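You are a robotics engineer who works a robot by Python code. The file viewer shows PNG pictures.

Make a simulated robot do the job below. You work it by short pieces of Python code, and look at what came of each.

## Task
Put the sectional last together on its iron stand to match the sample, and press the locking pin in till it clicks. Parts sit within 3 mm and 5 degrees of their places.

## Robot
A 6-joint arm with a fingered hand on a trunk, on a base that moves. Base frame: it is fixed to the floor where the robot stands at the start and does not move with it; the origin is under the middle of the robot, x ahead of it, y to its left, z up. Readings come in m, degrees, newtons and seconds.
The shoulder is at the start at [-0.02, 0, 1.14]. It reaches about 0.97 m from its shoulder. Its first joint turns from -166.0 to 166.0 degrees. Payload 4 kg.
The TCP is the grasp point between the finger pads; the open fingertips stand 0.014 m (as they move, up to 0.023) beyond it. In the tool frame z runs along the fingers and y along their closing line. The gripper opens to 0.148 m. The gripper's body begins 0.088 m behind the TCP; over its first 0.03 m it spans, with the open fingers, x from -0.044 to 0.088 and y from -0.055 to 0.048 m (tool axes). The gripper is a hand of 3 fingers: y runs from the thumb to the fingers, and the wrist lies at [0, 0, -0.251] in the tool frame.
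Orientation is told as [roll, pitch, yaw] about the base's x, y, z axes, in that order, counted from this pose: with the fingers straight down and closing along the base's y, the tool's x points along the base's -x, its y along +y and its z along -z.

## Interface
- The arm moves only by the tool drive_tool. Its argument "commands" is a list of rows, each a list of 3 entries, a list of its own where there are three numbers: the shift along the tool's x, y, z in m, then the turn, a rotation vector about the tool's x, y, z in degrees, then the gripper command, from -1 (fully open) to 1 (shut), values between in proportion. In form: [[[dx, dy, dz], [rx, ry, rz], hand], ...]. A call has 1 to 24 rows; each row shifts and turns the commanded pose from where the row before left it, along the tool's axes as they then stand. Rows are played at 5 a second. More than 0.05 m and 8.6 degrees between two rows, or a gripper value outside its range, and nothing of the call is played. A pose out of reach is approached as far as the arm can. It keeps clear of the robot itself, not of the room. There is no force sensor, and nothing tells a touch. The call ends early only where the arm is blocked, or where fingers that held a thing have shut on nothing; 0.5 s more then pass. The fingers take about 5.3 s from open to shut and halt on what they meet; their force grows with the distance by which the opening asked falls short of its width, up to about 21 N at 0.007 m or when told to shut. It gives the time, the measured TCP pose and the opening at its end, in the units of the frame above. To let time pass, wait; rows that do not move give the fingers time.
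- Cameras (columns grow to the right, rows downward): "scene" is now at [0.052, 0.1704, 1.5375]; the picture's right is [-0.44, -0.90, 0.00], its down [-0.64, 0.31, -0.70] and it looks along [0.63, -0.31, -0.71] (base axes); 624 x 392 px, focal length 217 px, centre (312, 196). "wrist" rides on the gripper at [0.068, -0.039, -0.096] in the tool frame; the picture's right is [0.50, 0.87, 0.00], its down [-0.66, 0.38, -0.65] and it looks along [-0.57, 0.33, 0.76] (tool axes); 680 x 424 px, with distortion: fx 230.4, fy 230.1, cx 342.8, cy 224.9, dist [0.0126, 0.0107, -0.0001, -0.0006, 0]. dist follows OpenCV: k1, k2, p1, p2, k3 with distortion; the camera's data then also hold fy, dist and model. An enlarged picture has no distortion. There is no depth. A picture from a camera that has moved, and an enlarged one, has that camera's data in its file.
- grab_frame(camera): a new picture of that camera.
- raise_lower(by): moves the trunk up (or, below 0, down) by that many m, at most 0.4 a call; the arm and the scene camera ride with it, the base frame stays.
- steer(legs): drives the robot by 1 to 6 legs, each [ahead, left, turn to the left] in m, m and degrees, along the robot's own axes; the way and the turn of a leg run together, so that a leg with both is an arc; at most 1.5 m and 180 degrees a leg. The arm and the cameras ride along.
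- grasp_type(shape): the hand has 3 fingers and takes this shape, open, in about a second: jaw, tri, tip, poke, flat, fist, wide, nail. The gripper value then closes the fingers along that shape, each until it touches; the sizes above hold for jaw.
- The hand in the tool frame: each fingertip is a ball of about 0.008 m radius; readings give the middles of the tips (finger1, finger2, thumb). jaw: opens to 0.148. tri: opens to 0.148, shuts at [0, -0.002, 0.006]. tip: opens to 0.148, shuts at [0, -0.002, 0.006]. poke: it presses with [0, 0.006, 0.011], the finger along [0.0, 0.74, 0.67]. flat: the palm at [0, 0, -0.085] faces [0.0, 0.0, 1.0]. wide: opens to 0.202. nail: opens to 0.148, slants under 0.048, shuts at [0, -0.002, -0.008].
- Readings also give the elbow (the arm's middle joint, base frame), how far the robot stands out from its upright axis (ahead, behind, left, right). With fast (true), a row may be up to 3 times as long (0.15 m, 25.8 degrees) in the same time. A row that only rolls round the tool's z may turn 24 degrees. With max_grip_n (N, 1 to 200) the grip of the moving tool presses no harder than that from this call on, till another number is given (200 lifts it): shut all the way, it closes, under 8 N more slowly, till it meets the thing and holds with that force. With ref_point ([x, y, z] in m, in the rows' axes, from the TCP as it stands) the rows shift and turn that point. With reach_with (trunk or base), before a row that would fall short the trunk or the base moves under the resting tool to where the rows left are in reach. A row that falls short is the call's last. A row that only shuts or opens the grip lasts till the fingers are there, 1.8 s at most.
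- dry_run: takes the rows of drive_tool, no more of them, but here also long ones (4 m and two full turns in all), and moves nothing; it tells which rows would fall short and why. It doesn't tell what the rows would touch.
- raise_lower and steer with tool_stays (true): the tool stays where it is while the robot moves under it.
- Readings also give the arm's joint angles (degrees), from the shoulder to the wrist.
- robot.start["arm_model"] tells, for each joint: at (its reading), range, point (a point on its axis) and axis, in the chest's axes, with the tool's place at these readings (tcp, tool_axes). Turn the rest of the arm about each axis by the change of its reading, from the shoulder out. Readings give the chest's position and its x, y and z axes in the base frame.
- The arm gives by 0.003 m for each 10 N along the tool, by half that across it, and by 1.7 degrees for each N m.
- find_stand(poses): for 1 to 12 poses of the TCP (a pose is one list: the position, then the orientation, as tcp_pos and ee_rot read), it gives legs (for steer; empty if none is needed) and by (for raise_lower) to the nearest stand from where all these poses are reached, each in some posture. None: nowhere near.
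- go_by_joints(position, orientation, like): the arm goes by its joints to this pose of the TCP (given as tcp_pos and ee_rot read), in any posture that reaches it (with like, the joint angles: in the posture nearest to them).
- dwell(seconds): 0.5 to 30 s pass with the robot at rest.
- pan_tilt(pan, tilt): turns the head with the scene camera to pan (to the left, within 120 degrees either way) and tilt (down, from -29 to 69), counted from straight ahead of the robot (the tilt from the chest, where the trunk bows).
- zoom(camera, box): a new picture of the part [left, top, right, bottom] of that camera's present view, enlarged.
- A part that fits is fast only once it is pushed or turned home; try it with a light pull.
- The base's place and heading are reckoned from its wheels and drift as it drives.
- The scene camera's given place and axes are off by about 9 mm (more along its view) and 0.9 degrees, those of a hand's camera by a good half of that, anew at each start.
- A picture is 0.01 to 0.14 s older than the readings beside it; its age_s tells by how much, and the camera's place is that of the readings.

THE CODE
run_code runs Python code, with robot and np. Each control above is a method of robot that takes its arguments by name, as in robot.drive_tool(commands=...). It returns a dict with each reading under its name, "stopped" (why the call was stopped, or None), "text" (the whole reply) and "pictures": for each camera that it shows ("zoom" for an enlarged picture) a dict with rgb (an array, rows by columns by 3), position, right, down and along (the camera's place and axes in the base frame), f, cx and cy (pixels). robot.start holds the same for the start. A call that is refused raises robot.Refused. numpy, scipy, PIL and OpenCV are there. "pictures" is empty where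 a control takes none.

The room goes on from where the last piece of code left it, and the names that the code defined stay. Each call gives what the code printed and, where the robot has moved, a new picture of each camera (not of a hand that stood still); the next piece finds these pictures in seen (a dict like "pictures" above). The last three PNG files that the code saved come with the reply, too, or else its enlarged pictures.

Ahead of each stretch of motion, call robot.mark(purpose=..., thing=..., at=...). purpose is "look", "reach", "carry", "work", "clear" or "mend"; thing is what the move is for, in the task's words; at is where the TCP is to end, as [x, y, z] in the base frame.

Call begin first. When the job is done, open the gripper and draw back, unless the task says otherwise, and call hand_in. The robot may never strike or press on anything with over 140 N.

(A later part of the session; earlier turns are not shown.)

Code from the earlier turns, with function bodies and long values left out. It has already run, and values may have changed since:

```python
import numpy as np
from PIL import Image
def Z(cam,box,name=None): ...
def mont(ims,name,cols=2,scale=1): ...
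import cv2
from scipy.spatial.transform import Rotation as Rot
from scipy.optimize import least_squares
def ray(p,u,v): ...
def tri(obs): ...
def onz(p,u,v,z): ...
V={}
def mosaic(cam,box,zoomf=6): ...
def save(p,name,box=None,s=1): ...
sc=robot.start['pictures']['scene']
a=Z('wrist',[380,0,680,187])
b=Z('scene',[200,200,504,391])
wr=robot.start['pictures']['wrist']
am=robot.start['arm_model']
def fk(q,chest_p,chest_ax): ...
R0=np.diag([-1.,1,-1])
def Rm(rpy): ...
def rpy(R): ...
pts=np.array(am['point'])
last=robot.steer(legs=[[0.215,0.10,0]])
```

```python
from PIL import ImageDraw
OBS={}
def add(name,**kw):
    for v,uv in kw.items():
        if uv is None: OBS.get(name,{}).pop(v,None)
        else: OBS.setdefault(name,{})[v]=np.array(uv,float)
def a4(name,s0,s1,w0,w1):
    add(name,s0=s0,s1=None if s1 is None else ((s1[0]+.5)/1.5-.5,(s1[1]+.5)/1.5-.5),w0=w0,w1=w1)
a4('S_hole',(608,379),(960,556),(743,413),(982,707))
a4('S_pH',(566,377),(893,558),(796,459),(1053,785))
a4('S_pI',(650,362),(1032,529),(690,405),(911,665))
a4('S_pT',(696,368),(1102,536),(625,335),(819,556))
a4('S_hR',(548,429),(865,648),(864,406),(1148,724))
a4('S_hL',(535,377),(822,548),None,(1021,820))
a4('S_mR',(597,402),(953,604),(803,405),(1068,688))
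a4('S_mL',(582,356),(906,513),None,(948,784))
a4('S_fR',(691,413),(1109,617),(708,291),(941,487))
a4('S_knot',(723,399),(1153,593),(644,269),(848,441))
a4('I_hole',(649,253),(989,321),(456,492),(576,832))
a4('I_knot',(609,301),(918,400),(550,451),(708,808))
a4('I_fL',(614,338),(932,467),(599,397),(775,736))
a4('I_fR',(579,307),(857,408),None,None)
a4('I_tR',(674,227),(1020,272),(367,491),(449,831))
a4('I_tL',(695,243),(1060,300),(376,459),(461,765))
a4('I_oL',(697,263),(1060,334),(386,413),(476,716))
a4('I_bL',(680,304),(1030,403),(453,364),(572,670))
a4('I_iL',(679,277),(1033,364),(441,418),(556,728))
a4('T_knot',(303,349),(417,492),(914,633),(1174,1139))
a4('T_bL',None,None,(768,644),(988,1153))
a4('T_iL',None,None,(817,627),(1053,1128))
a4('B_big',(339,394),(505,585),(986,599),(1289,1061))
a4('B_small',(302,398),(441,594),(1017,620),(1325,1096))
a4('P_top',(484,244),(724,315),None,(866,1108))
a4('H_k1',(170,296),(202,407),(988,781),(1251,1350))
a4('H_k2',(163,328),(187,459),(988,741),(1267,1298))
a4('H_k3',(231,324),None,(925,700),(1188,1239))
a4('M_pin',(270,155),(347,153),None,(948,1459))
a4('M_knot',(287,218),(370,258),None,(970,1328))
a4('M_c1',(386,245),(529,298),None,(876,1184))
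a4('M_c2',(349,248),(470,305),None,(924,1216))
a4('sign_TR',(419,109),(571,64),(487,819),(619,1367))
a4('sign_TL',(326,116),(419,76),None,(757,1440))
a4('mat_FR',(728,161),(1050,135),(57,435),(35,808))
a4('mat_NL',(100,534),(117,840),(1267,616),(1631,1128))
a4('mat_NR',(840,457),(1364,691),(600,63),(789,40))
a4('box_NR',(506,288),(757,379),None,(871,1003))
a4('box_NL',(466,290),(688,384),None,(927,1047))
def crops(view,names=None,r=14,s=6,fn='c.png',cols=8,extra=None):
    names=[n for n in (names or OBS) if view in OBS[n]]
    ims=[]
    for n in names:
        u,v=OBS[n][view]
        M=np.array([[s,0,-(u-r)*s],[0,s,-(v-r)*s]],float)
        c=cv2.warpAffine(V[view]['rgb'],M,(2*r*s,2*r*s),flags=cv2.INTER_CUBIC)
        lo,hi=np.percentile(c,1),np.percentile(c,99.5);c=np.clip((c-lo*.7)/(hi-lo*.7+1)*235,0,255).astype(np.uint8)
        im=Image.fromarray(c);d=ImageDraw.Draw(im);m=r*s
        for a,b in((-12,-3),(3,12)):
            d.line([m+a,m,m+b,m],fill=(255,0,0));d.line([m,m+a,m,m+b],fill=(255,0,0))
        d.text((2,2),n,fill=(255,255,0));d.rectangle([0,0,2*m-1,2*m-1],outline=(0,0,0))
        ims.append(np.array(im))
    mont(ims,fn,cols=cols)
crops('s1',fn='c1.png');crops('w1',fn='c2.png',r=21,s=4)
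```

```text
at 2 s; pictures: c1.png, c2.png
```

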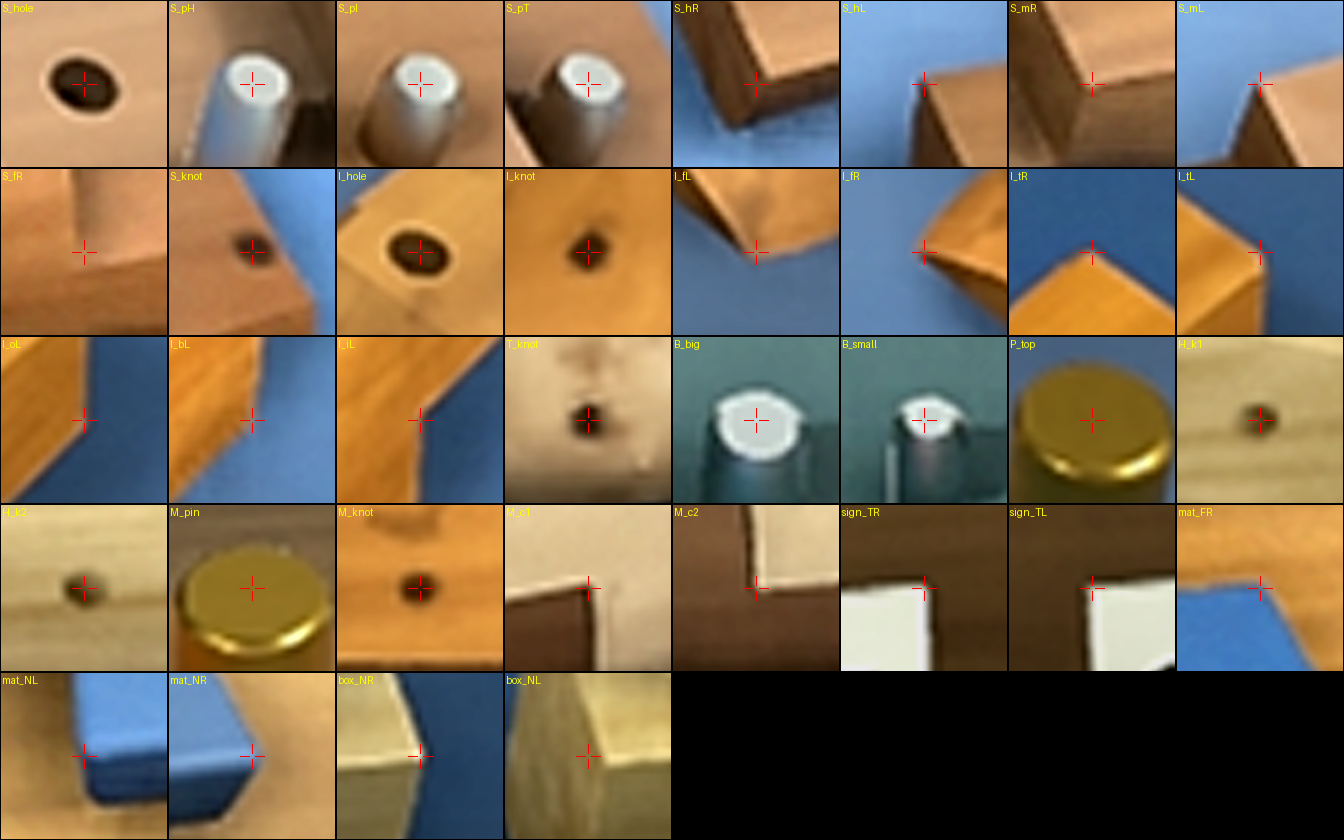

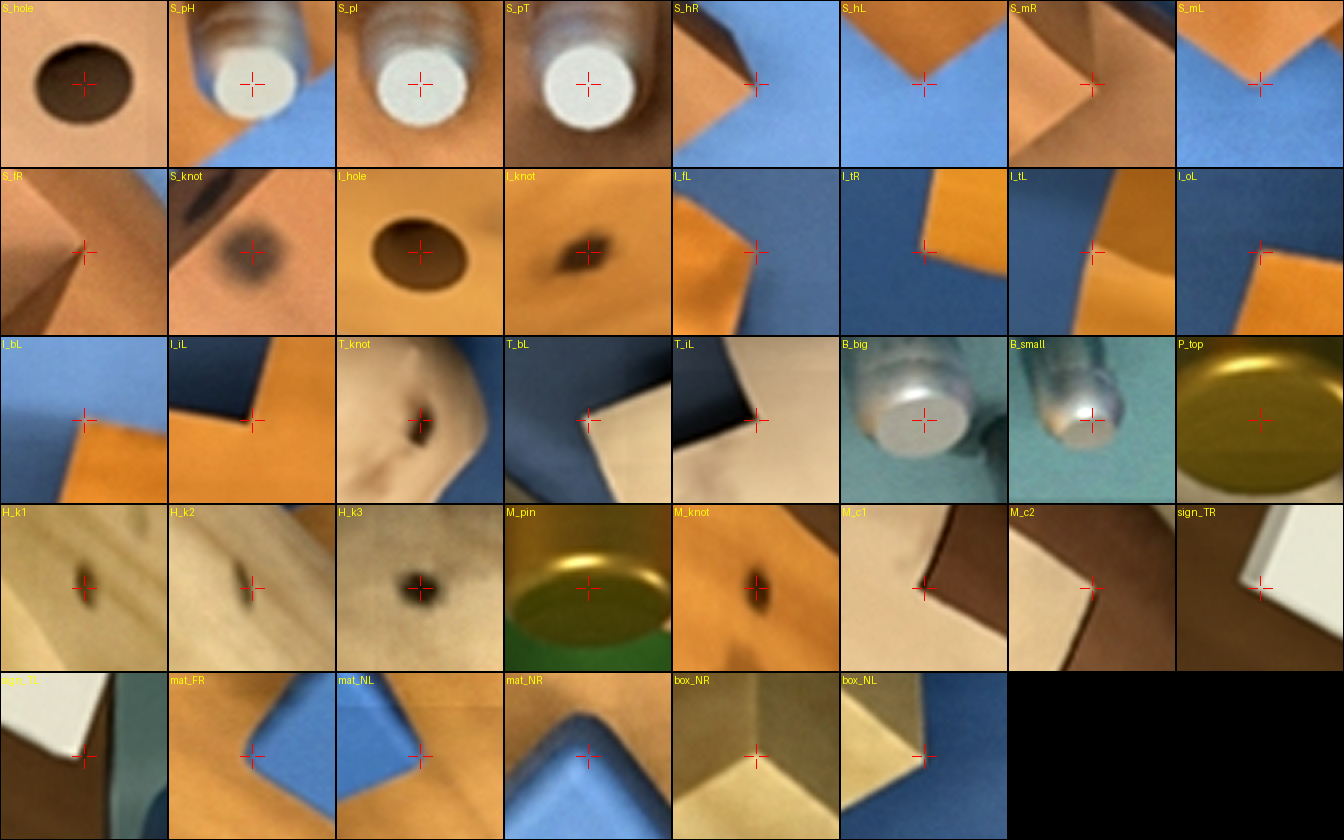

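```python
def nudge(view,s,**kw):
    for n,d in kw.items(): OBS[n][view]=OBS[n][view]+np.array(d)/s
nudge('s1',6,S_pH=(4,-4),S_pI=(5,-4),S_pT=(3,-5),S_hR=(4,-2),S_hL=(-2,-6),S_mR=(0,3),S_mL=(-2,-4),S_fR=(-2,12),B_big=(2,6),B_small=(4,-2),M_pin=(2,10),M_c1=(3,-2),box_NL=(17,7),box_NR=(0,2),sign_TR=(4,-2),sign_TL=(-3,-2),mat_NR=(5,0))
nudge('w1',4,S_pH=(3,0),S_pI=(2,2),S_pT=(1,2),S_hR=(2,4),S_mR=(6,6),S_mL=(0,3),S_fR=(0,-7),S_knot=(-2,4),I_knot=(-3,1),I_fL=(-1,-5),I_tR=(-3,0),I_oL=(0,-3),I_bL=(-3,-2),I_iL=(-2,3),T_bL=(-5,-2),T_iL=(1,-3),B_big=(-3,6),B_small=(-4,9),P_top=(-2,6),H_k2=(-8,-2),M_pin=(2,18),M_c2=(4,0),sign_TL=(-8,0),mat_NR=(-4,5),box_NL=(2,6))
def camR(p):
    R=np.array([p['right'],p['down'],p['along']]).T
    U,_,Vt=np.linalg.svd(R);return U@Vt
EARLY={'s0','w0'}
SIG={}
CAL={}
PTS={}
CONS=[]
def BA(verbose=True,sp=0.0004,sr=0.07):
    views=sorted({v for o in OBS.values() for v in o})
    names=[n for n in OBS if len(OBS[n])>=2]
    vi={v:i for i,v in enumerate(views)}
    X0=np.array([PTS[n] if n in PTS else tri([(V[v],*uv) for v,uv in OBS[n].items()])[0] for n in names])
    oi=[];pi=[];uv=[];sg=[]
    for k,n in enumerate(names):
        for v,u in OBS[n].items():
            oi.append(vi[v]);pi.append(k);uv.append([(u[0]-V[v]['cx'])/V[v]['f'],(u[1]-V[v]['cy'])/V[v]['f']])
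            d=np.linalg.norm(X0[k]-V[v]['position'])
            sg.append(np.hypot(0.6/1300,SIG.get(n,0.00012)/d))
    oi=np.array(oi);pi=np.array(pi);uv=np.array(uv);sg=np.array(sg)
    Rn=np.array([camR(V[v]) for v in views]);Pn=np.array([V[v]['position'] for v in views])
    isw=np.array([V[v]['cam']=='wrist' for v in views]);ea=np.array([v in EARLY for v in views])
    nv=len(views)
    def poses(x):
        e=np.where(isw[:,None],x[0:6],x[6:12]);d=x[15:15+6*nv].reshape(-1,6)
        R=Rot.from_rotvec(d[:,3:]).as_matrix()@Rn@Rot.from_rotvec(e[:,3:]).as_matrix()
        P=Pn+np.einsum('nij,nj->ni',Rn,e[:,:3])+d[:,:3]
        Rb=Rot.from_rotvec([0,0,x[14]]).as_matrix()
        R[ea]=Rb@R[ea];P[ea]=P[ea]@Rb.T+[x[12],x[13],0]
        return R,P
    pr=np.r_[[0.004]*3,[np.radians(.5)]*3,[0.008]*3,[np.radians(.9)]*3,0.005,0.005,np.radians(.5),np.concatenate([[sp if w else 0.001]*3+[np.radians(sr)]*3 for w in isw])]
    def rp(x):
        R,P=poses(x);X=x[15+6*nv:].reshape(-1,3)
        c=np.einsum('nji,nj->ni',R[oi],X[pi]-P[oi])
        return (c[:,:2]/c[:,2:]-uv)
    def res(x):
        r=rp(x)/sg[:,None];n=np.linalg.norm(r,axis=1,keepdims=True)
        r=r*np.sqrt(np.log1p((n/2.5)**2)+1e-18)/(n/2.5+1e-9)
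        X=dict(zip(names,x[15+6*nv:].reshape(-1,3)))
        return np.concatenate([r.ravel(),x[:15+6*nv]/pr]+[np.atleast_1d(c(X)) for c in CONS])
    x0=np.r_[np.zeros(15+6*nv),X0.ravel()]
    if 'x' in CAL:
        x0[:15]=CAL['x']
        for v in views:
            if v in CAL['d']: x0[15+6*vi[v]:21+6*vi[v]]=CAL['d'][v]
    s0=least_squares(lambda x:np.r_[(rp(x)/sg[:,None]).ravel(),x[:15+6*nv]/pr],x0,x_scale=1e-3,loss='soft_l1',f_scale=3,max_nfev=15)
    s=least_squares(res,s0.x,x_scale=1e-3,max_nfev=30)
    x=s.x;R,P=poses(x);sd=np.sqrt(np.diag(np.linalg.pinv(s.jac.T@s.jac)))
    CAL['x']=x[:15];CAL['d']={v:x[15+6*i:21+6*i] for v,i in vi.items()}
    for v,i in vi.items(): V[v]['R']=R[i];V[v]['P']=P[i]
    for n,X in zip(names,x[15+6*nv:].reshape(-1,3)): PTS[n]=X
    r=rp(x)
    if verbose:
        print('rms px',np.sqrt(np.mean(r**2))*1350,'cost',2*s.cost,'n',len(s.fun)-len(x))
        print('wrist',x[:3]*1e3,np.degrees(x[3:6]),'sd',sd[:3]*1e3,np.degrees(sd[3:6]))
        print('scene',x[6:9]*1e3,np.degrees(x[9:12]),'base',x[12:14]*1e3,np.degrees(x[14]))
        for k in np.where(np.linalg.norm(r/sg[:,None],axis=1)>3.5)[0]: print('  bad',names[pi[k]],views[oi[k]],(r[k]*V[views[oi[k]]]['f']).round(1))
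def pose(p):
    if isinstance(p,str): p=V[p]
    if 'R' in p: return p['R'],p['P']
    e=CAL['x'][:6] if p['cam']=='wrist' else CAL['x'][6:12]
    Rn=camR(p);return Rn@Rot.from_rotvec(e[3:]).as_matrix(),p['position']+Rn@e[:3]
def proj(v,X):
    p=V[v] if isinstance(v,str) else v;R,P=pose(p);c=(np.array(X)-P)@R
    return np.stack([c[...,0]/c[...,2]*p['f']+p['cx'],c[...,1]/c[...,2]*p['f']+p['cy']],-1)
def cray(v,u,w):
    p=V[v] if isinstance(v,str) else v;R,P=pose(p);d=R@[(u-p['cx'])/p['f'],(w-p['cy'])/p['f'],1];return P,d/np.linalg.norm(d)
def hit(v,u,w,z):
    o,d=cray(v,u,w);return o+d*(z-o[2])/d[2]
for n in OBS:
    if n.startswith(('mat','sign','box','P_top','M_pin')): SIG[n]=0.0007
BA()
for n,X in PTS.items(): print(n,(X*1e3).round(1))
```

```text
rms px 1.084608256970293 cost 164.71635274669785 n 161
wrist [-0.227  -0.5205 -1.2083] [-0.0176  0.1915 -0.0531] sd [3.8227 3.7357 3.6854] [0.1792 0.3934 0.3794]
scene [-4.4091  0.2297  2.9687] [ 0.408  -0.2971  0.3863] base [ 0.9041 -0.0842] 0.05265801088437123
  bad T_knot w0 [-4.1  2.3]
  bad H_k1 w0 [-13.4   5.8]
S_hole [ 562.  -132.4  906.2]
S_pH [ 569.3 -104.6  913.5]
S_pI [ 555.1 -159.3  916.4]
S_pT [ 546.9 -191.   902.8]
S_hR [550.8 -82.6 892.3]
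S_hL [595.9 -94.7 893.6]
S_mR [ 545.6 -115.8  906.6]
S_mL [ 588.  -126.4  906.6]
S_fR [ 519.3 -172.4  894.1]
S_knot [ 521.7 -197.5  893. ]
I_hole [ 645.9 -211.4  919.4]
I_knot [ 639.9 -176.5  892.8]
I_fL [ 615.3 -167.9  879.3]
I_fR [ 657.3 -161.5  876.8]
I_tR [ 662.6 -241.7  919.7]
I_tL [ 640.8 -246.4  918.9]
I_oL [ 636.5 -247.5  901.7]
I_bL [ 624.9 -228.2  879. ]
I_iL [ 629.9 -227.3  901.1]
T_knot [688.4  37.6 896.1]
T_bL [729.  -17.1 896.5]
T_iL [707.1  -2.8 894.1]
B_big [626.4  32.7 908.2]
B_small [634.1  55.8 908.3]
P_top [681.  -98.1 944.3]
H_k1 [739.8 108.7 933.4]
H_k2 [735.5 118.5 910.4]
H_k3 [728.1  75.2 902.4]
M_pin [805.4  10.9 974.3]
M_knot [785.7  10.5 930.3]
M_c1 [752.4 -50.8 908. ]
M_c2 [759.8 -25.1 908.3]
sign_TR [ 826.2 -111.8  961.6]
sign_TL [849.9 -46.1 961.1]
mat_FR [ 755.9 -351.8  877.6]
mat_NL [610.6 200.4 878.6]
mat_NR [ 457.7 -249.5  876. ]
box_NR [ 663.4 -106.1  917.5]
box_NL [672.2 -80.  917.8]
at 2 s; pictures: none, as the robot has not moved
```

```python
V['s1h']=mosaic('scene',[405,130,540,240]);save(V['s1h'],'h.png',s=1.5)
def topdown(v,z,c,yaw,hw,hh,res=0.0002,grid=0.01,fn=None):
    # picture: right = direction yaw, up = left of it
    ex=np.array([np.cos(np.radians(yaw)),np.sin(np.radians(yaw)),0]);ey=np.array([-ex[1],ex[0],0])
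    a=np.arange(-hw,hw,res);b=np.arange(hh,-hh,-res)
    X=np.array([c[0],c[1],z])+a[None,:,None]*ex+b[:,None,None]*ey
    uv=proj(v,X).astype(np.float32);p=V[v] if isinstance(v,str) else v
    im=Image.fromarray(cv2.remap(p['rgb'],uv[...,0],uv[...,1],cv2.INTER_CUBIC));d=ImageDraw.Draw(im,'RGBA')
    if grid:
        for g in np.arange(-int(hw/grid),int(hw/grid)+1)*grid:
            x=(g+hw)/res;d.line([x,0,x,im.height],fill=(255,255,0,70));d.text((x+2,1),'%d'%round(g*1e3),fill=(255,255,0))
        for g in np.arange(-int(hh/grid),int(hh/grid)+1)*grid:
            y=(hh-g)/res;d.line([0,y,im.width,y],fill=(255,255,0,70));d.text((1,y+1),'%d'%round(g*1e3),fill=(255,255,0))
    if fn: im.save(fn)
    return np.array(im)
def ang(d): return np.degrees(np.arctan2(d[1],d[0]))
yS=ang(PTS['S_pT']-PTS['S_pH']);yB=ang(PTS['B_big']-PTS['B_small']);print(yS,yB)
A=topdown('w1',0.893,PTS['S_hole'],yS,0.13,0.055)
B=topdown('s1',0.890,PTS['B_small'],-108.8,0.13,0.055)
C=topdown('w1',0.890,PTS['B_small'],-108.8,0.13,0.055)
mont([A,B,C],'m1.png',cols=1)
```

```text
-104.49454653598984 -108.35568024953551
at 2 s; pictures: h.png, m1.png
```

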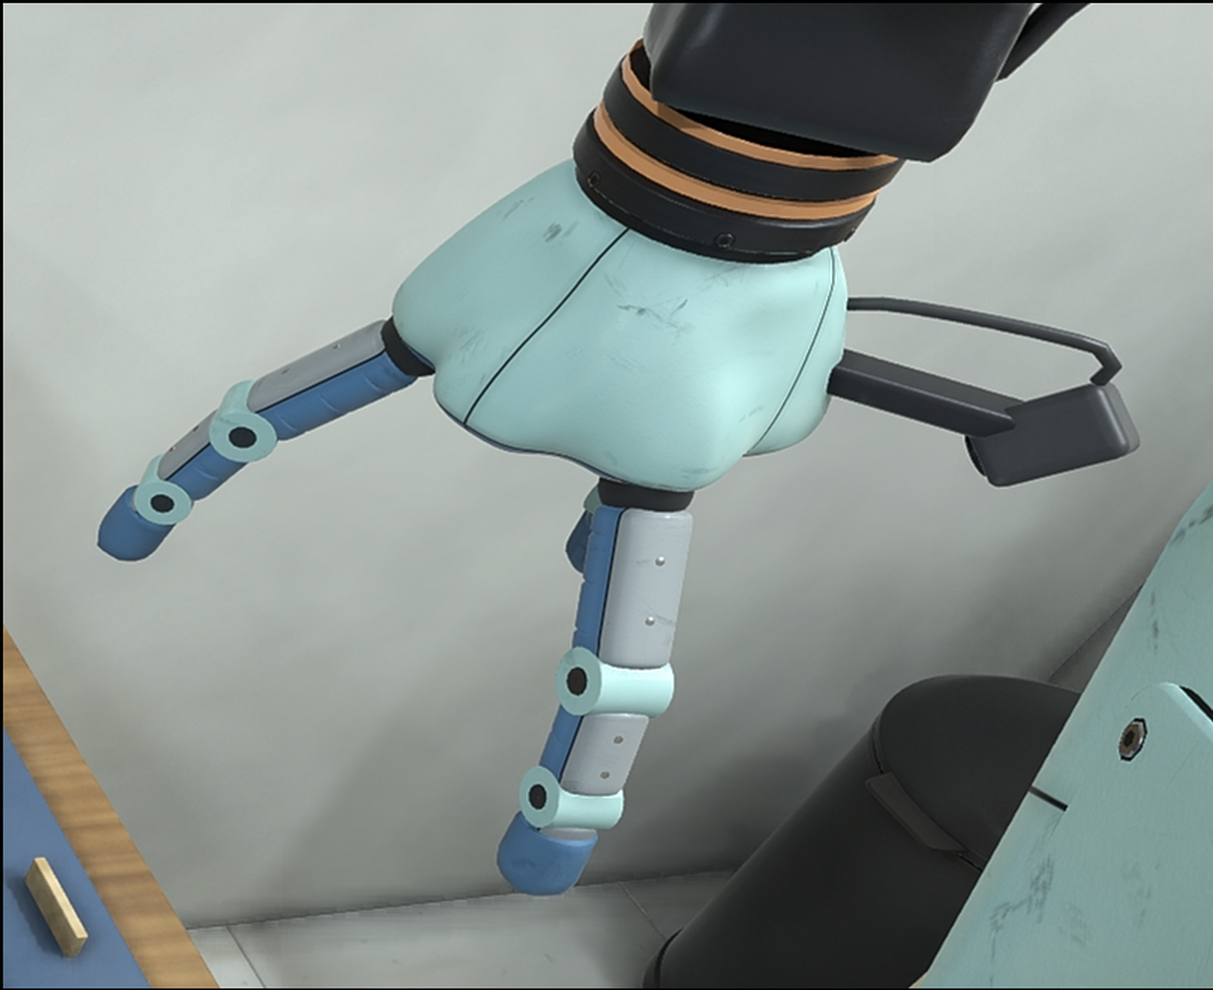

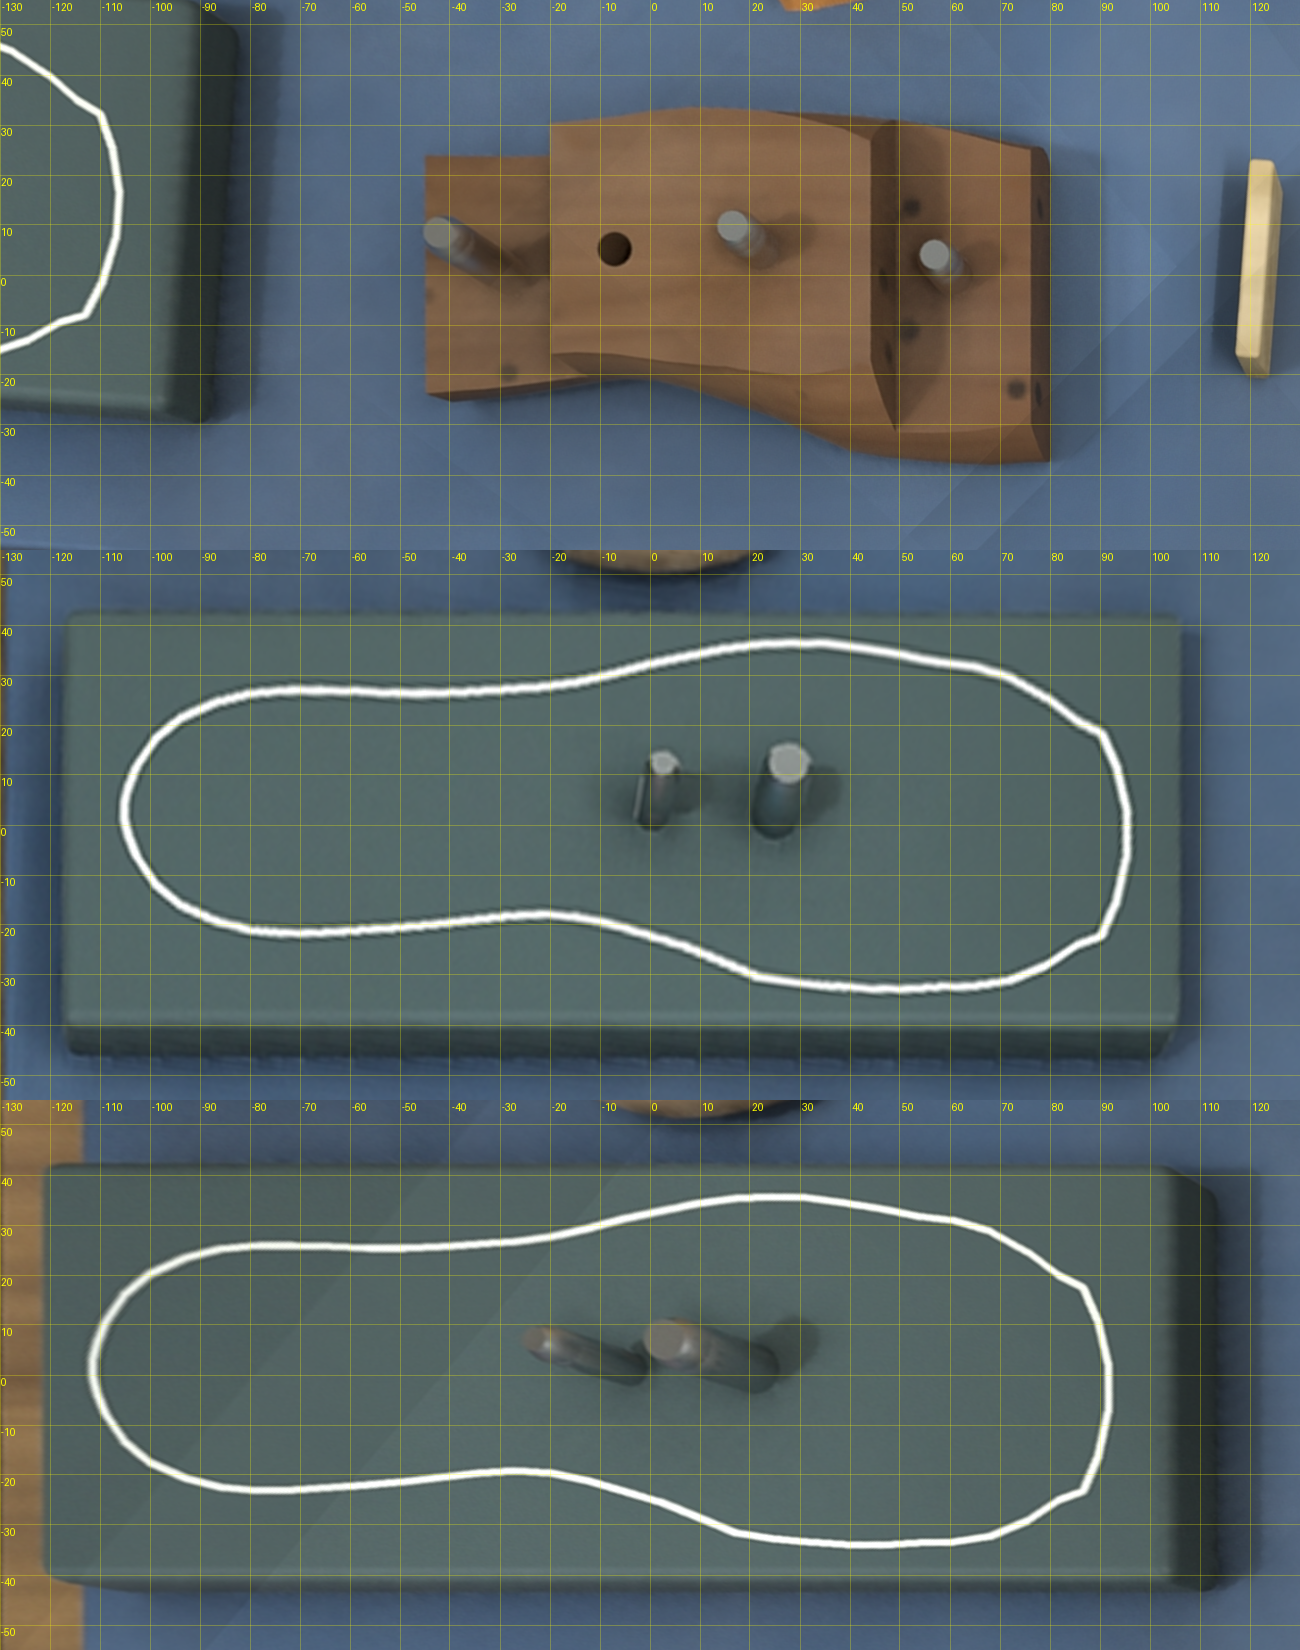

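```python
from scipy.interpolate import PchipInterpolator
ST={'g':-1.0}
def cur(): return np.array(last['tcp_pos']),Rm(last['ee_rot'])
def rows_from(Ps,Rs,gs):
    rows=[]
    for i in range(1,len(Ps)):
        d=Rs[i-1].T@(Ps[i]-Ps[i-1]);r=np.degrees(Rot.from_matrix(Rs[i-1].T@Rs[i]).as_rotvec())
        rows.append([[float(x) for x in d],[float(x) for x in r],float(np.clip(gs[i],-1,1))])
    return rows
def plan(wps,g=None,step=0.035,rstep=7.5,n=None,start=None,gspan=(0,1)):
    """wps: list of [x,y,z,roll,pitch,yaw]; yaw is unwrapped as given; smooth path with eased ends"""
    s0=np.r_[last['tcp_pos'],last['ee_rot']] if start is None else np.array(start,float)
    if start is None and 'yaw' in ST: s0[5]+=360*round((ST['yaw']-s0[5])/360)
    W=np.array([s0]+[list(w) for w in wps],float)
    cost=lambda D:np.maximum(np.linalg.norm(D[:,:3],axis=1)/step,np.linalg.norm(D[:,3:],axis=1)/rstep)+1e-9
    t=np.r_[0,np.cumsum(cost(np.diff(W,axis=0)))]
    f=PchipInterpolator(t,W);tt=np.linspace(0,t[-1],400);F=f(tt)
    L=np.r_[0,np.cumsum(cost(np.diff(F,axis=0)))]
    if n is None: n=int(np.ceil(L[-1]+1.2))
    w=np.ones(n)
    if n>2: w[0]=0.5;w[-1]=0.4
    u=np.r_[0,np.cumsum(w)]/w.sum()
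    Q=f(np.interp(u*L[-1],L,tt))
    g=ST['g'] if g is None else g
    gs=ST['g']+(g-ST['g'])*np.clip((np.linspace(0,1,n+1)-gspan[0])/(gspan[1]-gspan[0]),0,1)
    return rows_from(Q[:,:3],[Rm(q[3:]) for q in Q],gs),Q
def show():
    print({k:last[k] for k in('stopped','clock','tcp_pos','ee_rot','opening','fingertips','joint angles','chest position') if k in last})
def play(rows,**kw):
    global last
    for i in range(0,len(rows),24):
        last=robot.drive_tool(commands=rows[i:i+24],**kw);ST['g']=rows[i:i+24][-1][2]
        if last['stopped']: print('STOPPED',last['text']);break
    show()
def go(wps,g=None,kw={},**k):
    rows,Q=plan(wps,g,**k);play(rows,**kw);ST['yaw']=Q[-1,5];ST['cmd']=Q[-1].copy()
def gr(r): return 1-2*(2*(r-0.008))/0.148
def frame(o,yaw):
    T=np.eye(4);T[:3,:3]=Rot.from_euler('z',yaw,degrees=True).as_matrix();T[:3,3]=o;return T
def tf(T,X): return np.array(X)@T[:3,:3].T+T[:3,3]
TS=frame([*PTS['S_hole'][:2],0.878],yS)
gp=tf(TS,[0.041,0.002,0.017]);print(gp)
robot.mark(purpose='reach',thing='sole section of the last',at=[float(x) for x in gp])
go([[gp[0],gp[1],0.975,0,0,yS+90]],g=gr(0.056))
V['w2']=mosaic('wrist',[170,40,540,400])
V['s2']=mosaic('scene',[275,140,445,280])
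save(V['w2'],'w2.png',s=0.75);save(V['s2'],'s2.png',s=1.5)
```

```text
[ 0.5537 -0.1726  0.895 ]
{'stopped': None, 'clock': 4.0, 'tcp_pos': [0.5526, -0.1746, 0.9741], 'ee_rot': [0.1, 0.1, -14.5], 'opening': 0.0981, 'fingertips': [[0.0485, 0.0279, 0.0065], [-0.0477, 0.0279, 0.0061], [-0.0008, -0.0579, 0.0058]], 'joint angles': [38.6, 20.3, 0.0, 113.4, 6.4, 41.4, -118.5], 'chest position': [0.1655, 0.0991, 1.1444]}
at 4 s; pictures: scene, wrist, w2.png, s2.png
```

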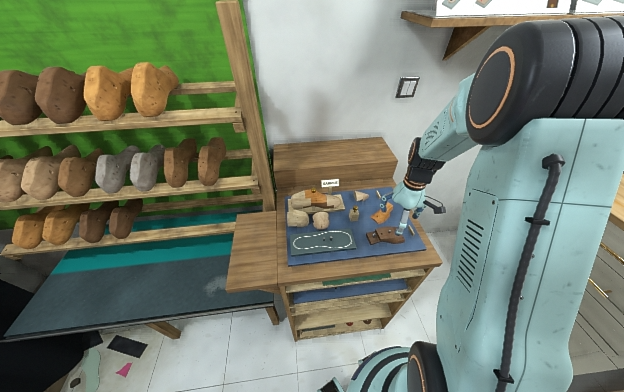

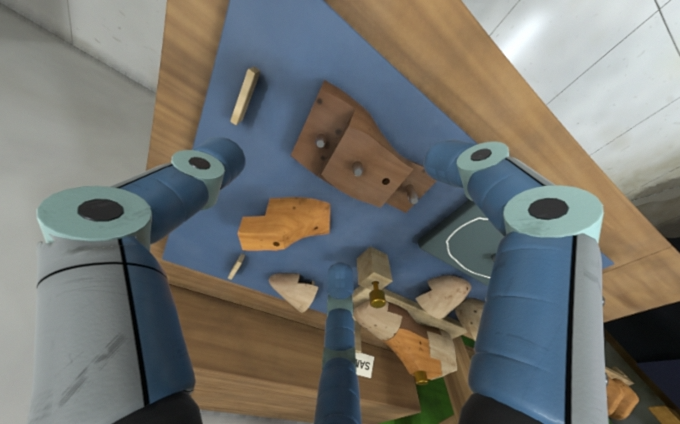

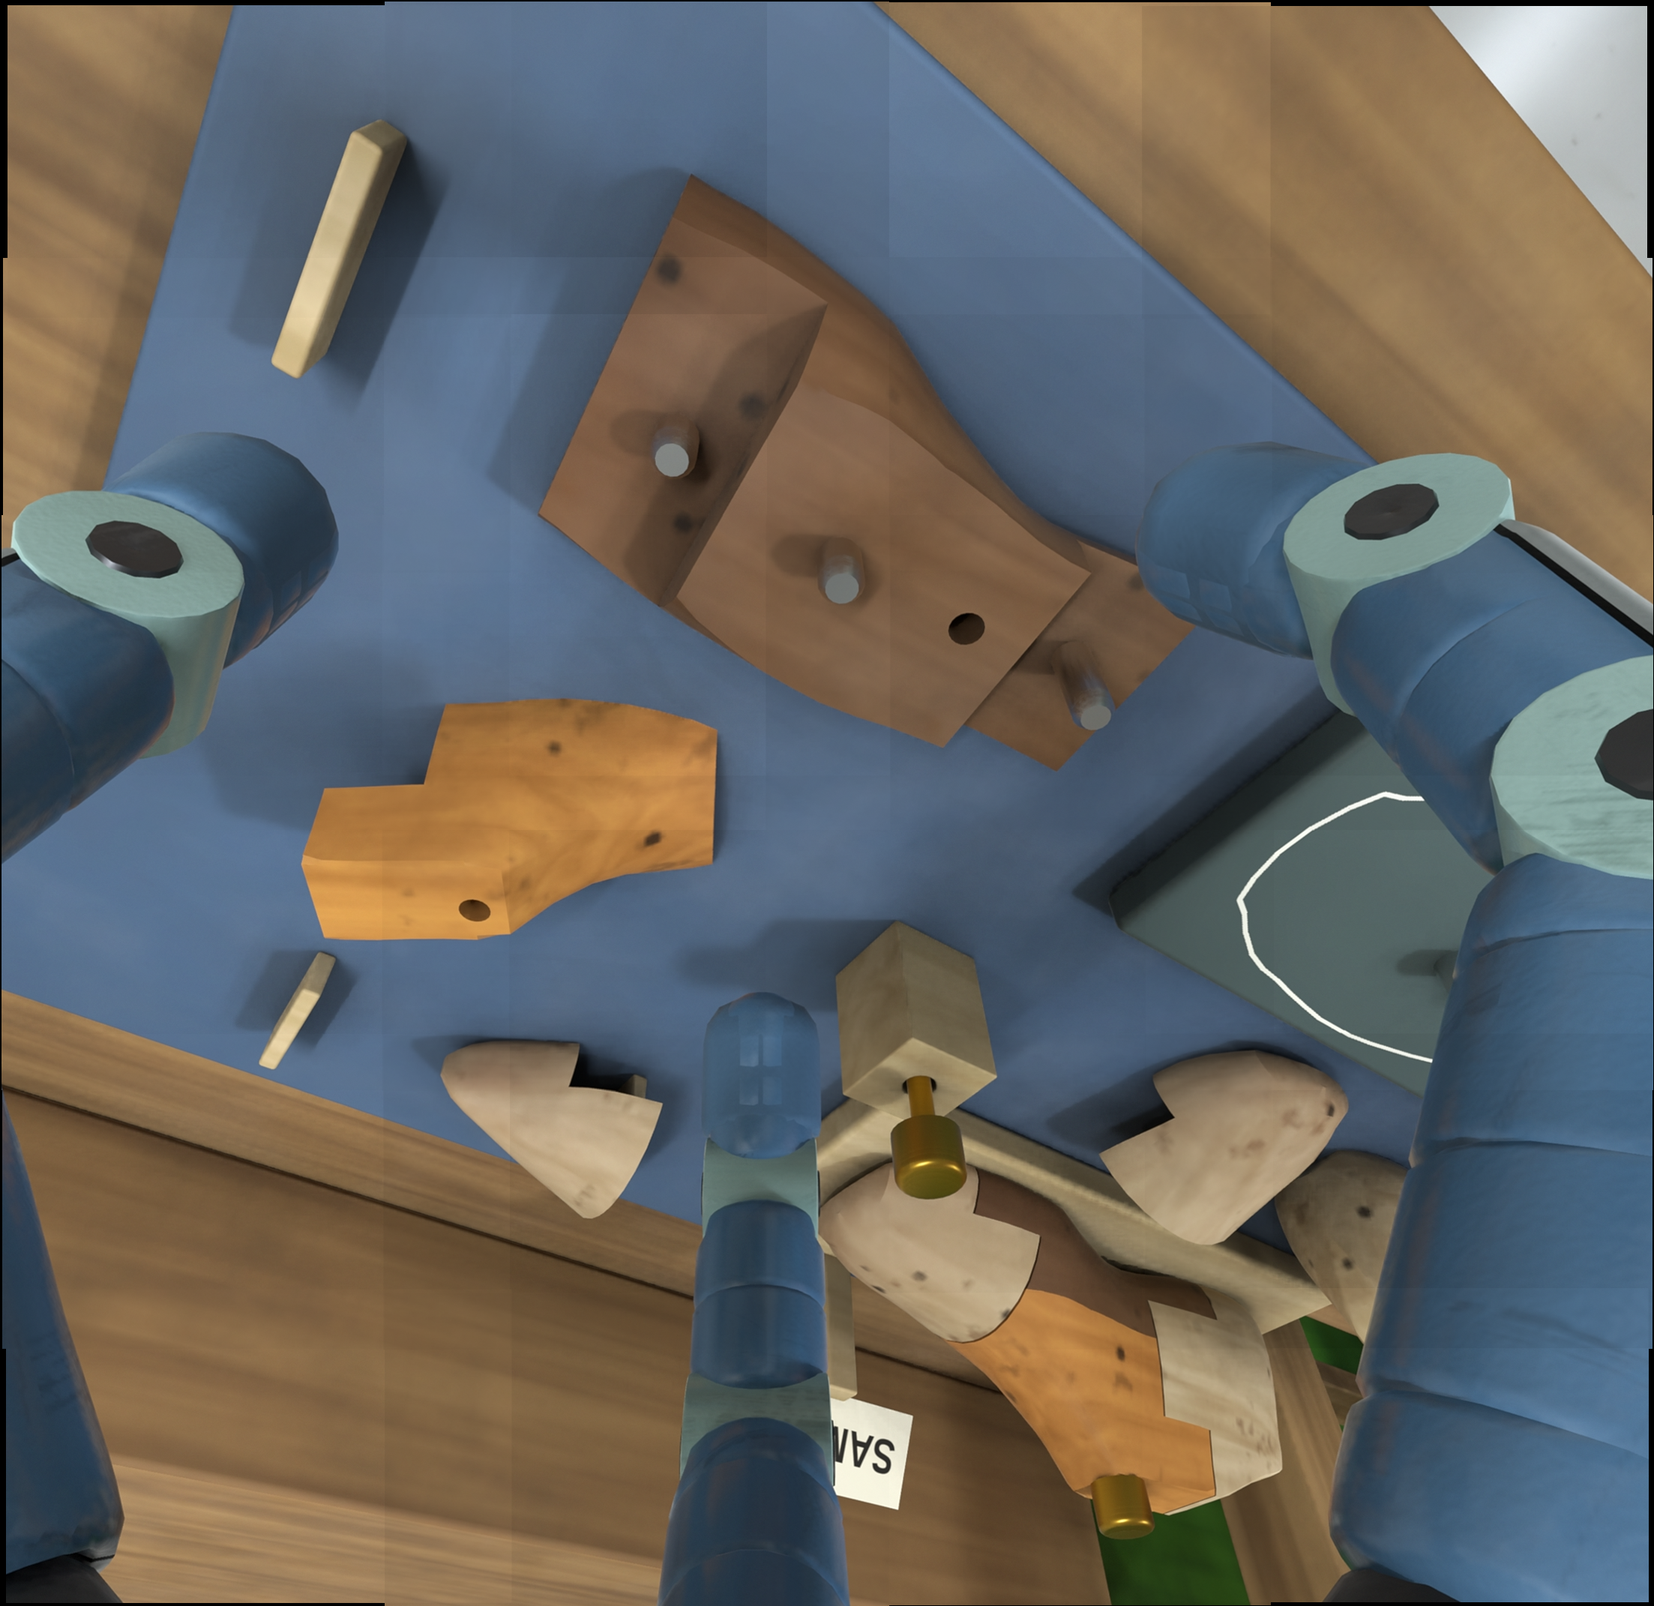

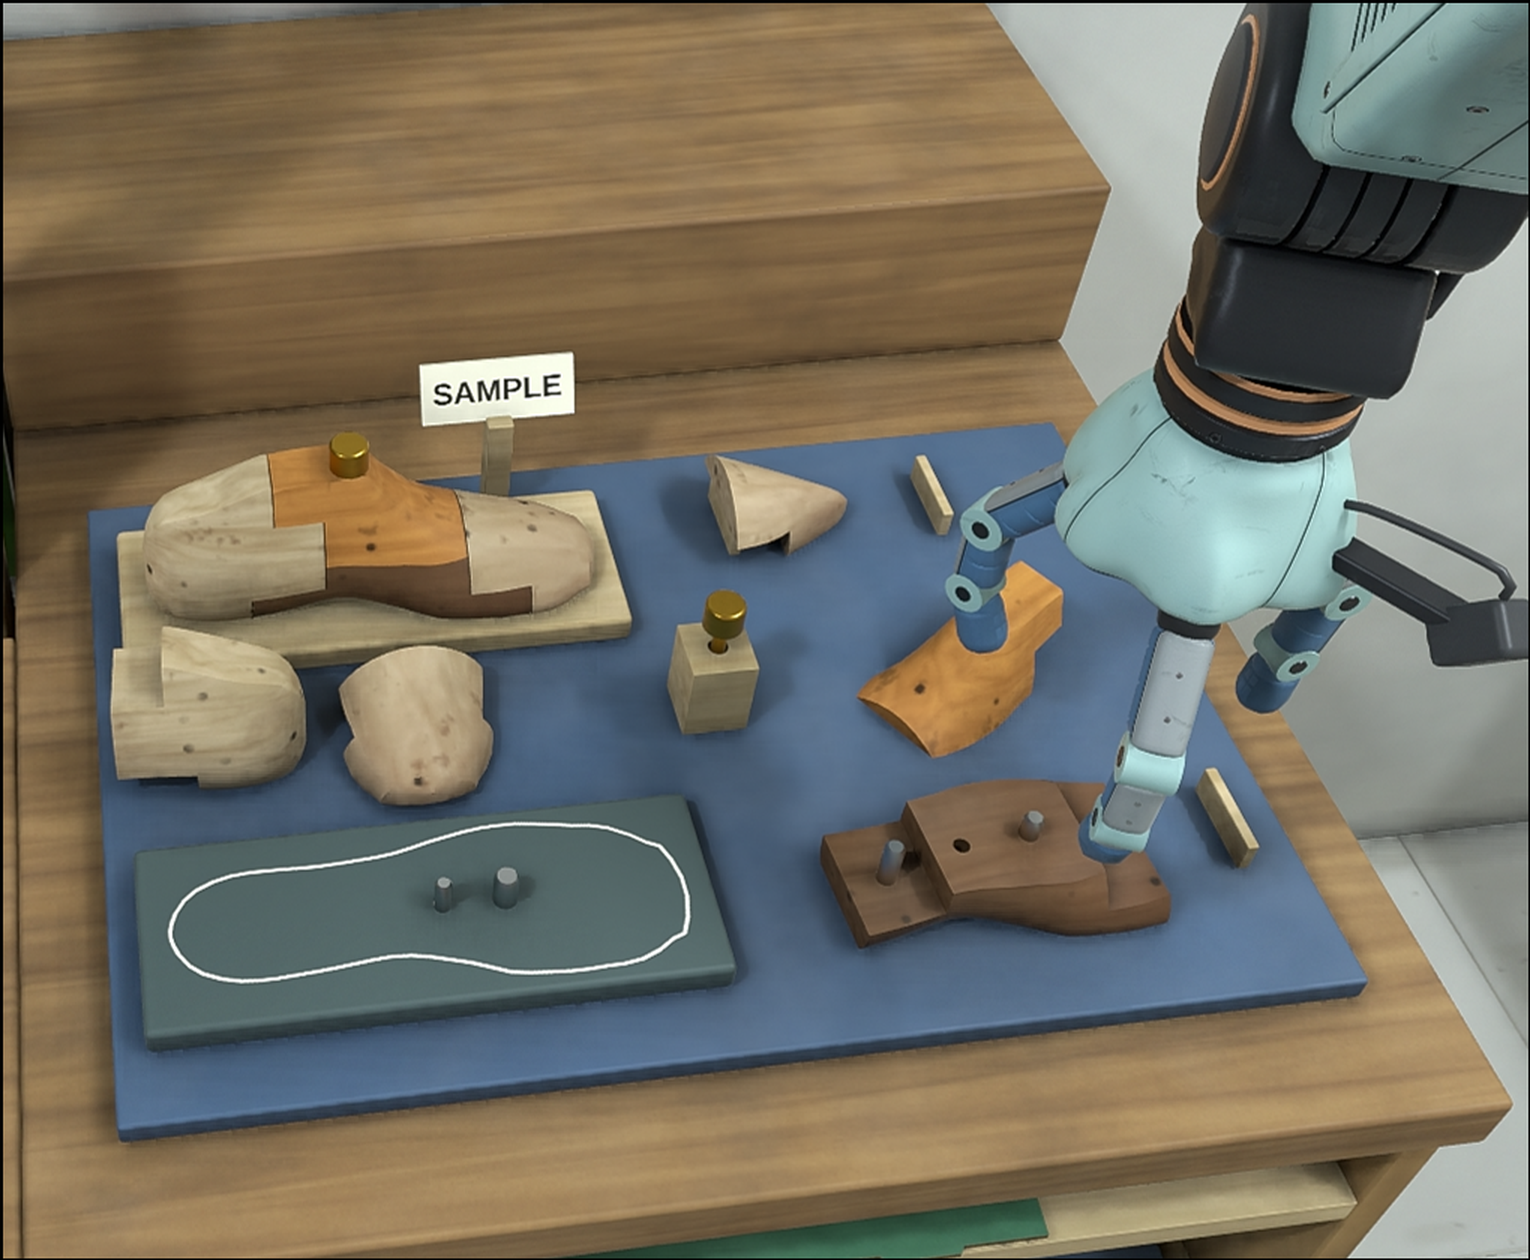

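```python
def addv(view,s,off=(0,0),**kw):
    for n,(u,v) in kw.items(): add(n,**{view:((u+.5)/s-.5+off[0],(v+.5)/s-.5+off[1])})
addv('w2',0.75,S_hole=(966,628),S_pH=(1095,716),S_pI=(841,587),S_pT=(672,459),S_hL=(1058,770),S_mR=(1091,573),S_mL=(945,747),S_fR=(828,303),S_knot=(668,269),
 I_hole=(474,910),I_knot=(653,838),I_fL=(718,730),I_tR=(324,937),I_tL=(303,858),I_oL=(324,788),I_bL=(445,704),I_iL=(424,784),T_knot=(1330,1108),T_bL=(1101,1154),T_iL=(1174,1117),
 P_top=(930,1180),H_k3=(1364,1211),M_pin=(1126,1529),M_knot=(1120,1353),M_c1=(974,1213),M_c2=(1040,1236),sign_TL=(898,1509),box_NR=(912,1038),box_NL=(996,1076),
 S_fL=(662,607),S_tL=(539,514),I_k2=(554,747),O_cR=(1385,794),O_cL=(1240,900),H_k4=(1347,1263),M_c3=(1149,1301),M_c4=(1216,1319),M_c5=(1164,1416),M_c6=(1210,1430),Q_b=(662,1104),Q_i=(569,1086),M_k2=(919,1276))
addv('w1',1,S_fL=(774,640),S_tL=(707,563),I_k2=(656,722),O_cR=(1242,885),O_cL=(1132,946),H_k4=(1165,1276),M_c3=(1002,1300),M_c4=(1055,1328),M_c5=(997,1386),M_c6=(1030,1408),Q_b=(636,1040),Q_i=(561,1009),M_k2=(819,1231))
addv('s1',1.5,I_k2=(995,412),O_cR=(684,644),O_cL=(659,556),M_c3=(325,302),M_c4=(251,313),M_c5=(323,234),M_c6=(273,238),M_k2=(530,239))
addv('s0',1,I_k2=(649,310),M_c3=(263,246),M_c4=(219,253),M_c5=(257,205),M_c6=(226,207),M_k2=(388,210))
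addv('w0',1,I_k2=(513,404),O_cR=(945,491),O_cL=(867,524),H_k4=(908,732),Q_b=(498,577),Q_i=(443,559))
add('H_k1',w0=None);add('T_knot',w0=None)
def auto_scene(new,ref='s1',names=None,r=9,sr=6,thr=0.9):
    A=cv2.cvtColor(V[ref]['rgb'],cv2.COLOR_RGB2GRAY).astype(np.float32);B=cv2.cvtColor(V[new]['rgb'],cv2.COLOR_RGB2GRAY).astype(np.float32)
    off=np.array([V[new]['cx']-V[ref]['cx'],V[new]['cy']-V[ref]['cy']]);out={}
    for n in (names or list(OBS)):
        if ref not in OBS[n]: continue
        u=OBS[n][ref];w=u+off
        if not(r+sr<w[0]<B.shape[1]-r-sr and r+sr<w[1]<B.shape[0]-r-sr): continue
        t=cv2.getRectSubPix(A,(2*r+1,2*r+1),tuple(u));s=cv2.getRectSubPix(B,(2*(r+sr)+1,)*2,tuple(w))
        m=cv2.matchTemplate(s,t,cv2.TM_CCOEFF_NORMED);j,i=np.unravel_index(m.argmax(),m.shape)
        if m.max()<thr or i in(0,2*sr) or j in(0,2*sr): continue
        sub=lambda a,b,c:0.5*(a-c)/(a-2*b+c)
        out[n]=np.array([i-sr+sub(*m[j,i-1:i+2]),j-sr+sub(*m[j-1:j+2,i])])
    D=np.array(list(out.values()));print(new,'n',len(D),'shift',np.median(D,0),'sd',D.std(0));return np.median(D,0)
auto_scene('s2')
for v in('s1','s2'): print(V[v]['position'],V[v]['along'])
def heye(v):
    p=V[v];R=Rm(p['rot']);r=p['read']
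    T=fk(r['joint angles'],V['s1']['read']['chest position'],V['s1']['read']['chest axes'])
    print(v,'cam in tool',(R.T@(p['position']-p['tcp'])*1e3).round(2),np.degrees(Rot.from_matrix(R.T@camR(p)).as_rotvec()).round(2),'fk-tcp',((T[:3,3]-p['tcp'])*1e3).round(1))
for v in('w0','w1','w2'): heye(v)
BA(sp=0.0008)
for n,X in PTS.items(): print(n,(X*1e3).round(1),end=' | ')
crops('w2',fn='c2.png',r=28,s=3)
```

```text
s2 n 40 shift [0.2932 0.6163] sd [0.2765 0.2979]
[0.2666 0.2705 1.5374] [ 0.631  -0.3067 -0.7126]
[0.2664 0.2703 1.5375] [ 0.6313 -0.3066 -0.7124]
w0 cam in tool [ 66.33 -38.9  -96.82] [-36.91 -21.38  57.3 ] fk-tcp [217.3  99.9   0.7]
w1 cam in tool [ 67.8  -38.25 -97.2 ] [-36.99 -21.4   57.32] fk-tcp [-0.4 -1.2  1.1]
w2 cam in tool [ 67.29 -37.85 -97.35] [-36.95 -21.32  57.37] fk-tcp [1.  0.5 1.5]
rms px 0.6642658842176953 cost 215.43847391765436 n 268
wrist [ 2.3436 -0.2414 -1.6701] [ 0.2548  0.0259 -0.1976] sd [2.9563 3.3625 3.3167] [0.1625 0.2552 0.3344]
scene [-5.3404  3.6686  2.4795] [ 0.4473 -0.2031  0.2152] base [ 0.6992 -0.4998] 0.052424133309175704
  bad I_k2 s0 [ 4.4 -3. ]
S_hole [ 559.7 -132.3  904.8] | S_pH [ 566.9 -104.5  912.1] | S_pI [ 552.9 -159.1  915.3] | S_pT [ 544.7 -190.8  901.8] | S_hR [548.4 -82.5 890.8] | S_hL [593.5 -94.6 891.9] | S_mR [ 543.3 -115.6  905.3] | S_mL [ 585.6 -126.2  905.3] | S_fR [ 516.8 -172.1  893.1] | S_knot [ 519.1 -197.6  892.4] | I_hole [ 643.7 -211.1  918.3] | I_knot [ 637.6 -176.4  891.4] | I_fL [ 613.  -167.6  877.9] | I_fR [ 655.1 -161.5  875.3] | I_tR [ 660.4 -241.5  918.7] | I_tL [ 638.8 -246.1  917.6] | I_oL [ 634.4 -247.3  900.6] | I_bL [ 622.6 -228.2  878. ] | I_iL [ 627.9 -227.   899.9] | T_knot [686.   37.8 893.8] | T_bL [726.6 -16.4 894. ] | T_iL [704.6  -2.7 892. ] | B_big [624.1  32.9 906.1] | B_small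 [631.8  56.  905.9] | P_top [678.7 -97.7 942.8] | H_k1 [737.7 109.1 930.5] | H_k2 [733.3 118.8 907.4] | H_k3 [725.8  75.4 899.6] | M_pin [803.5  11.4 971.8] | M_knot [783.5  10.9 927.9] | M_c1 [750.3 -50.6 905.9] | M_c2 [757.7 -24.8 906. ] | sign_TR [ 824.1 -111.3  959.7] | sign_TL [847.8 -45.5 958.7] | mat_FR [ 753.9 -351.8  876.8] | mat_NL [608.2 200.5 875.4] | mat_NR [ 455.3 -249.4  875.4] | box_NR [ 661.1 -105.9  916.3] | box_NL [670.  -79.9 916.1] | S_fL [ 577.6 -186.5  891.8] | S_tL [ 565.6 -212.1  891.3] | I_k2 [ 618.6 -202.2  889.9] | O_cR [580.  -20.8 891.7] | O_cL [618.  -34.  891.9] | H_k4 [734.   68.1 913.9] | M_c3 [788.1  30.8 906.4] | M_c4 [795.9  62.1 905.4] | M_c5 [793.4  28.4 941.6] | M_c6 [800.1  48.9 941.7] | Q_b [ 739.1 -153.1  892.4] | Q_i [ 737.9 -181.   892.3] | M_k2 [771.6 -62.1 917.5] |
at 4 s; pictures: c2.png
```

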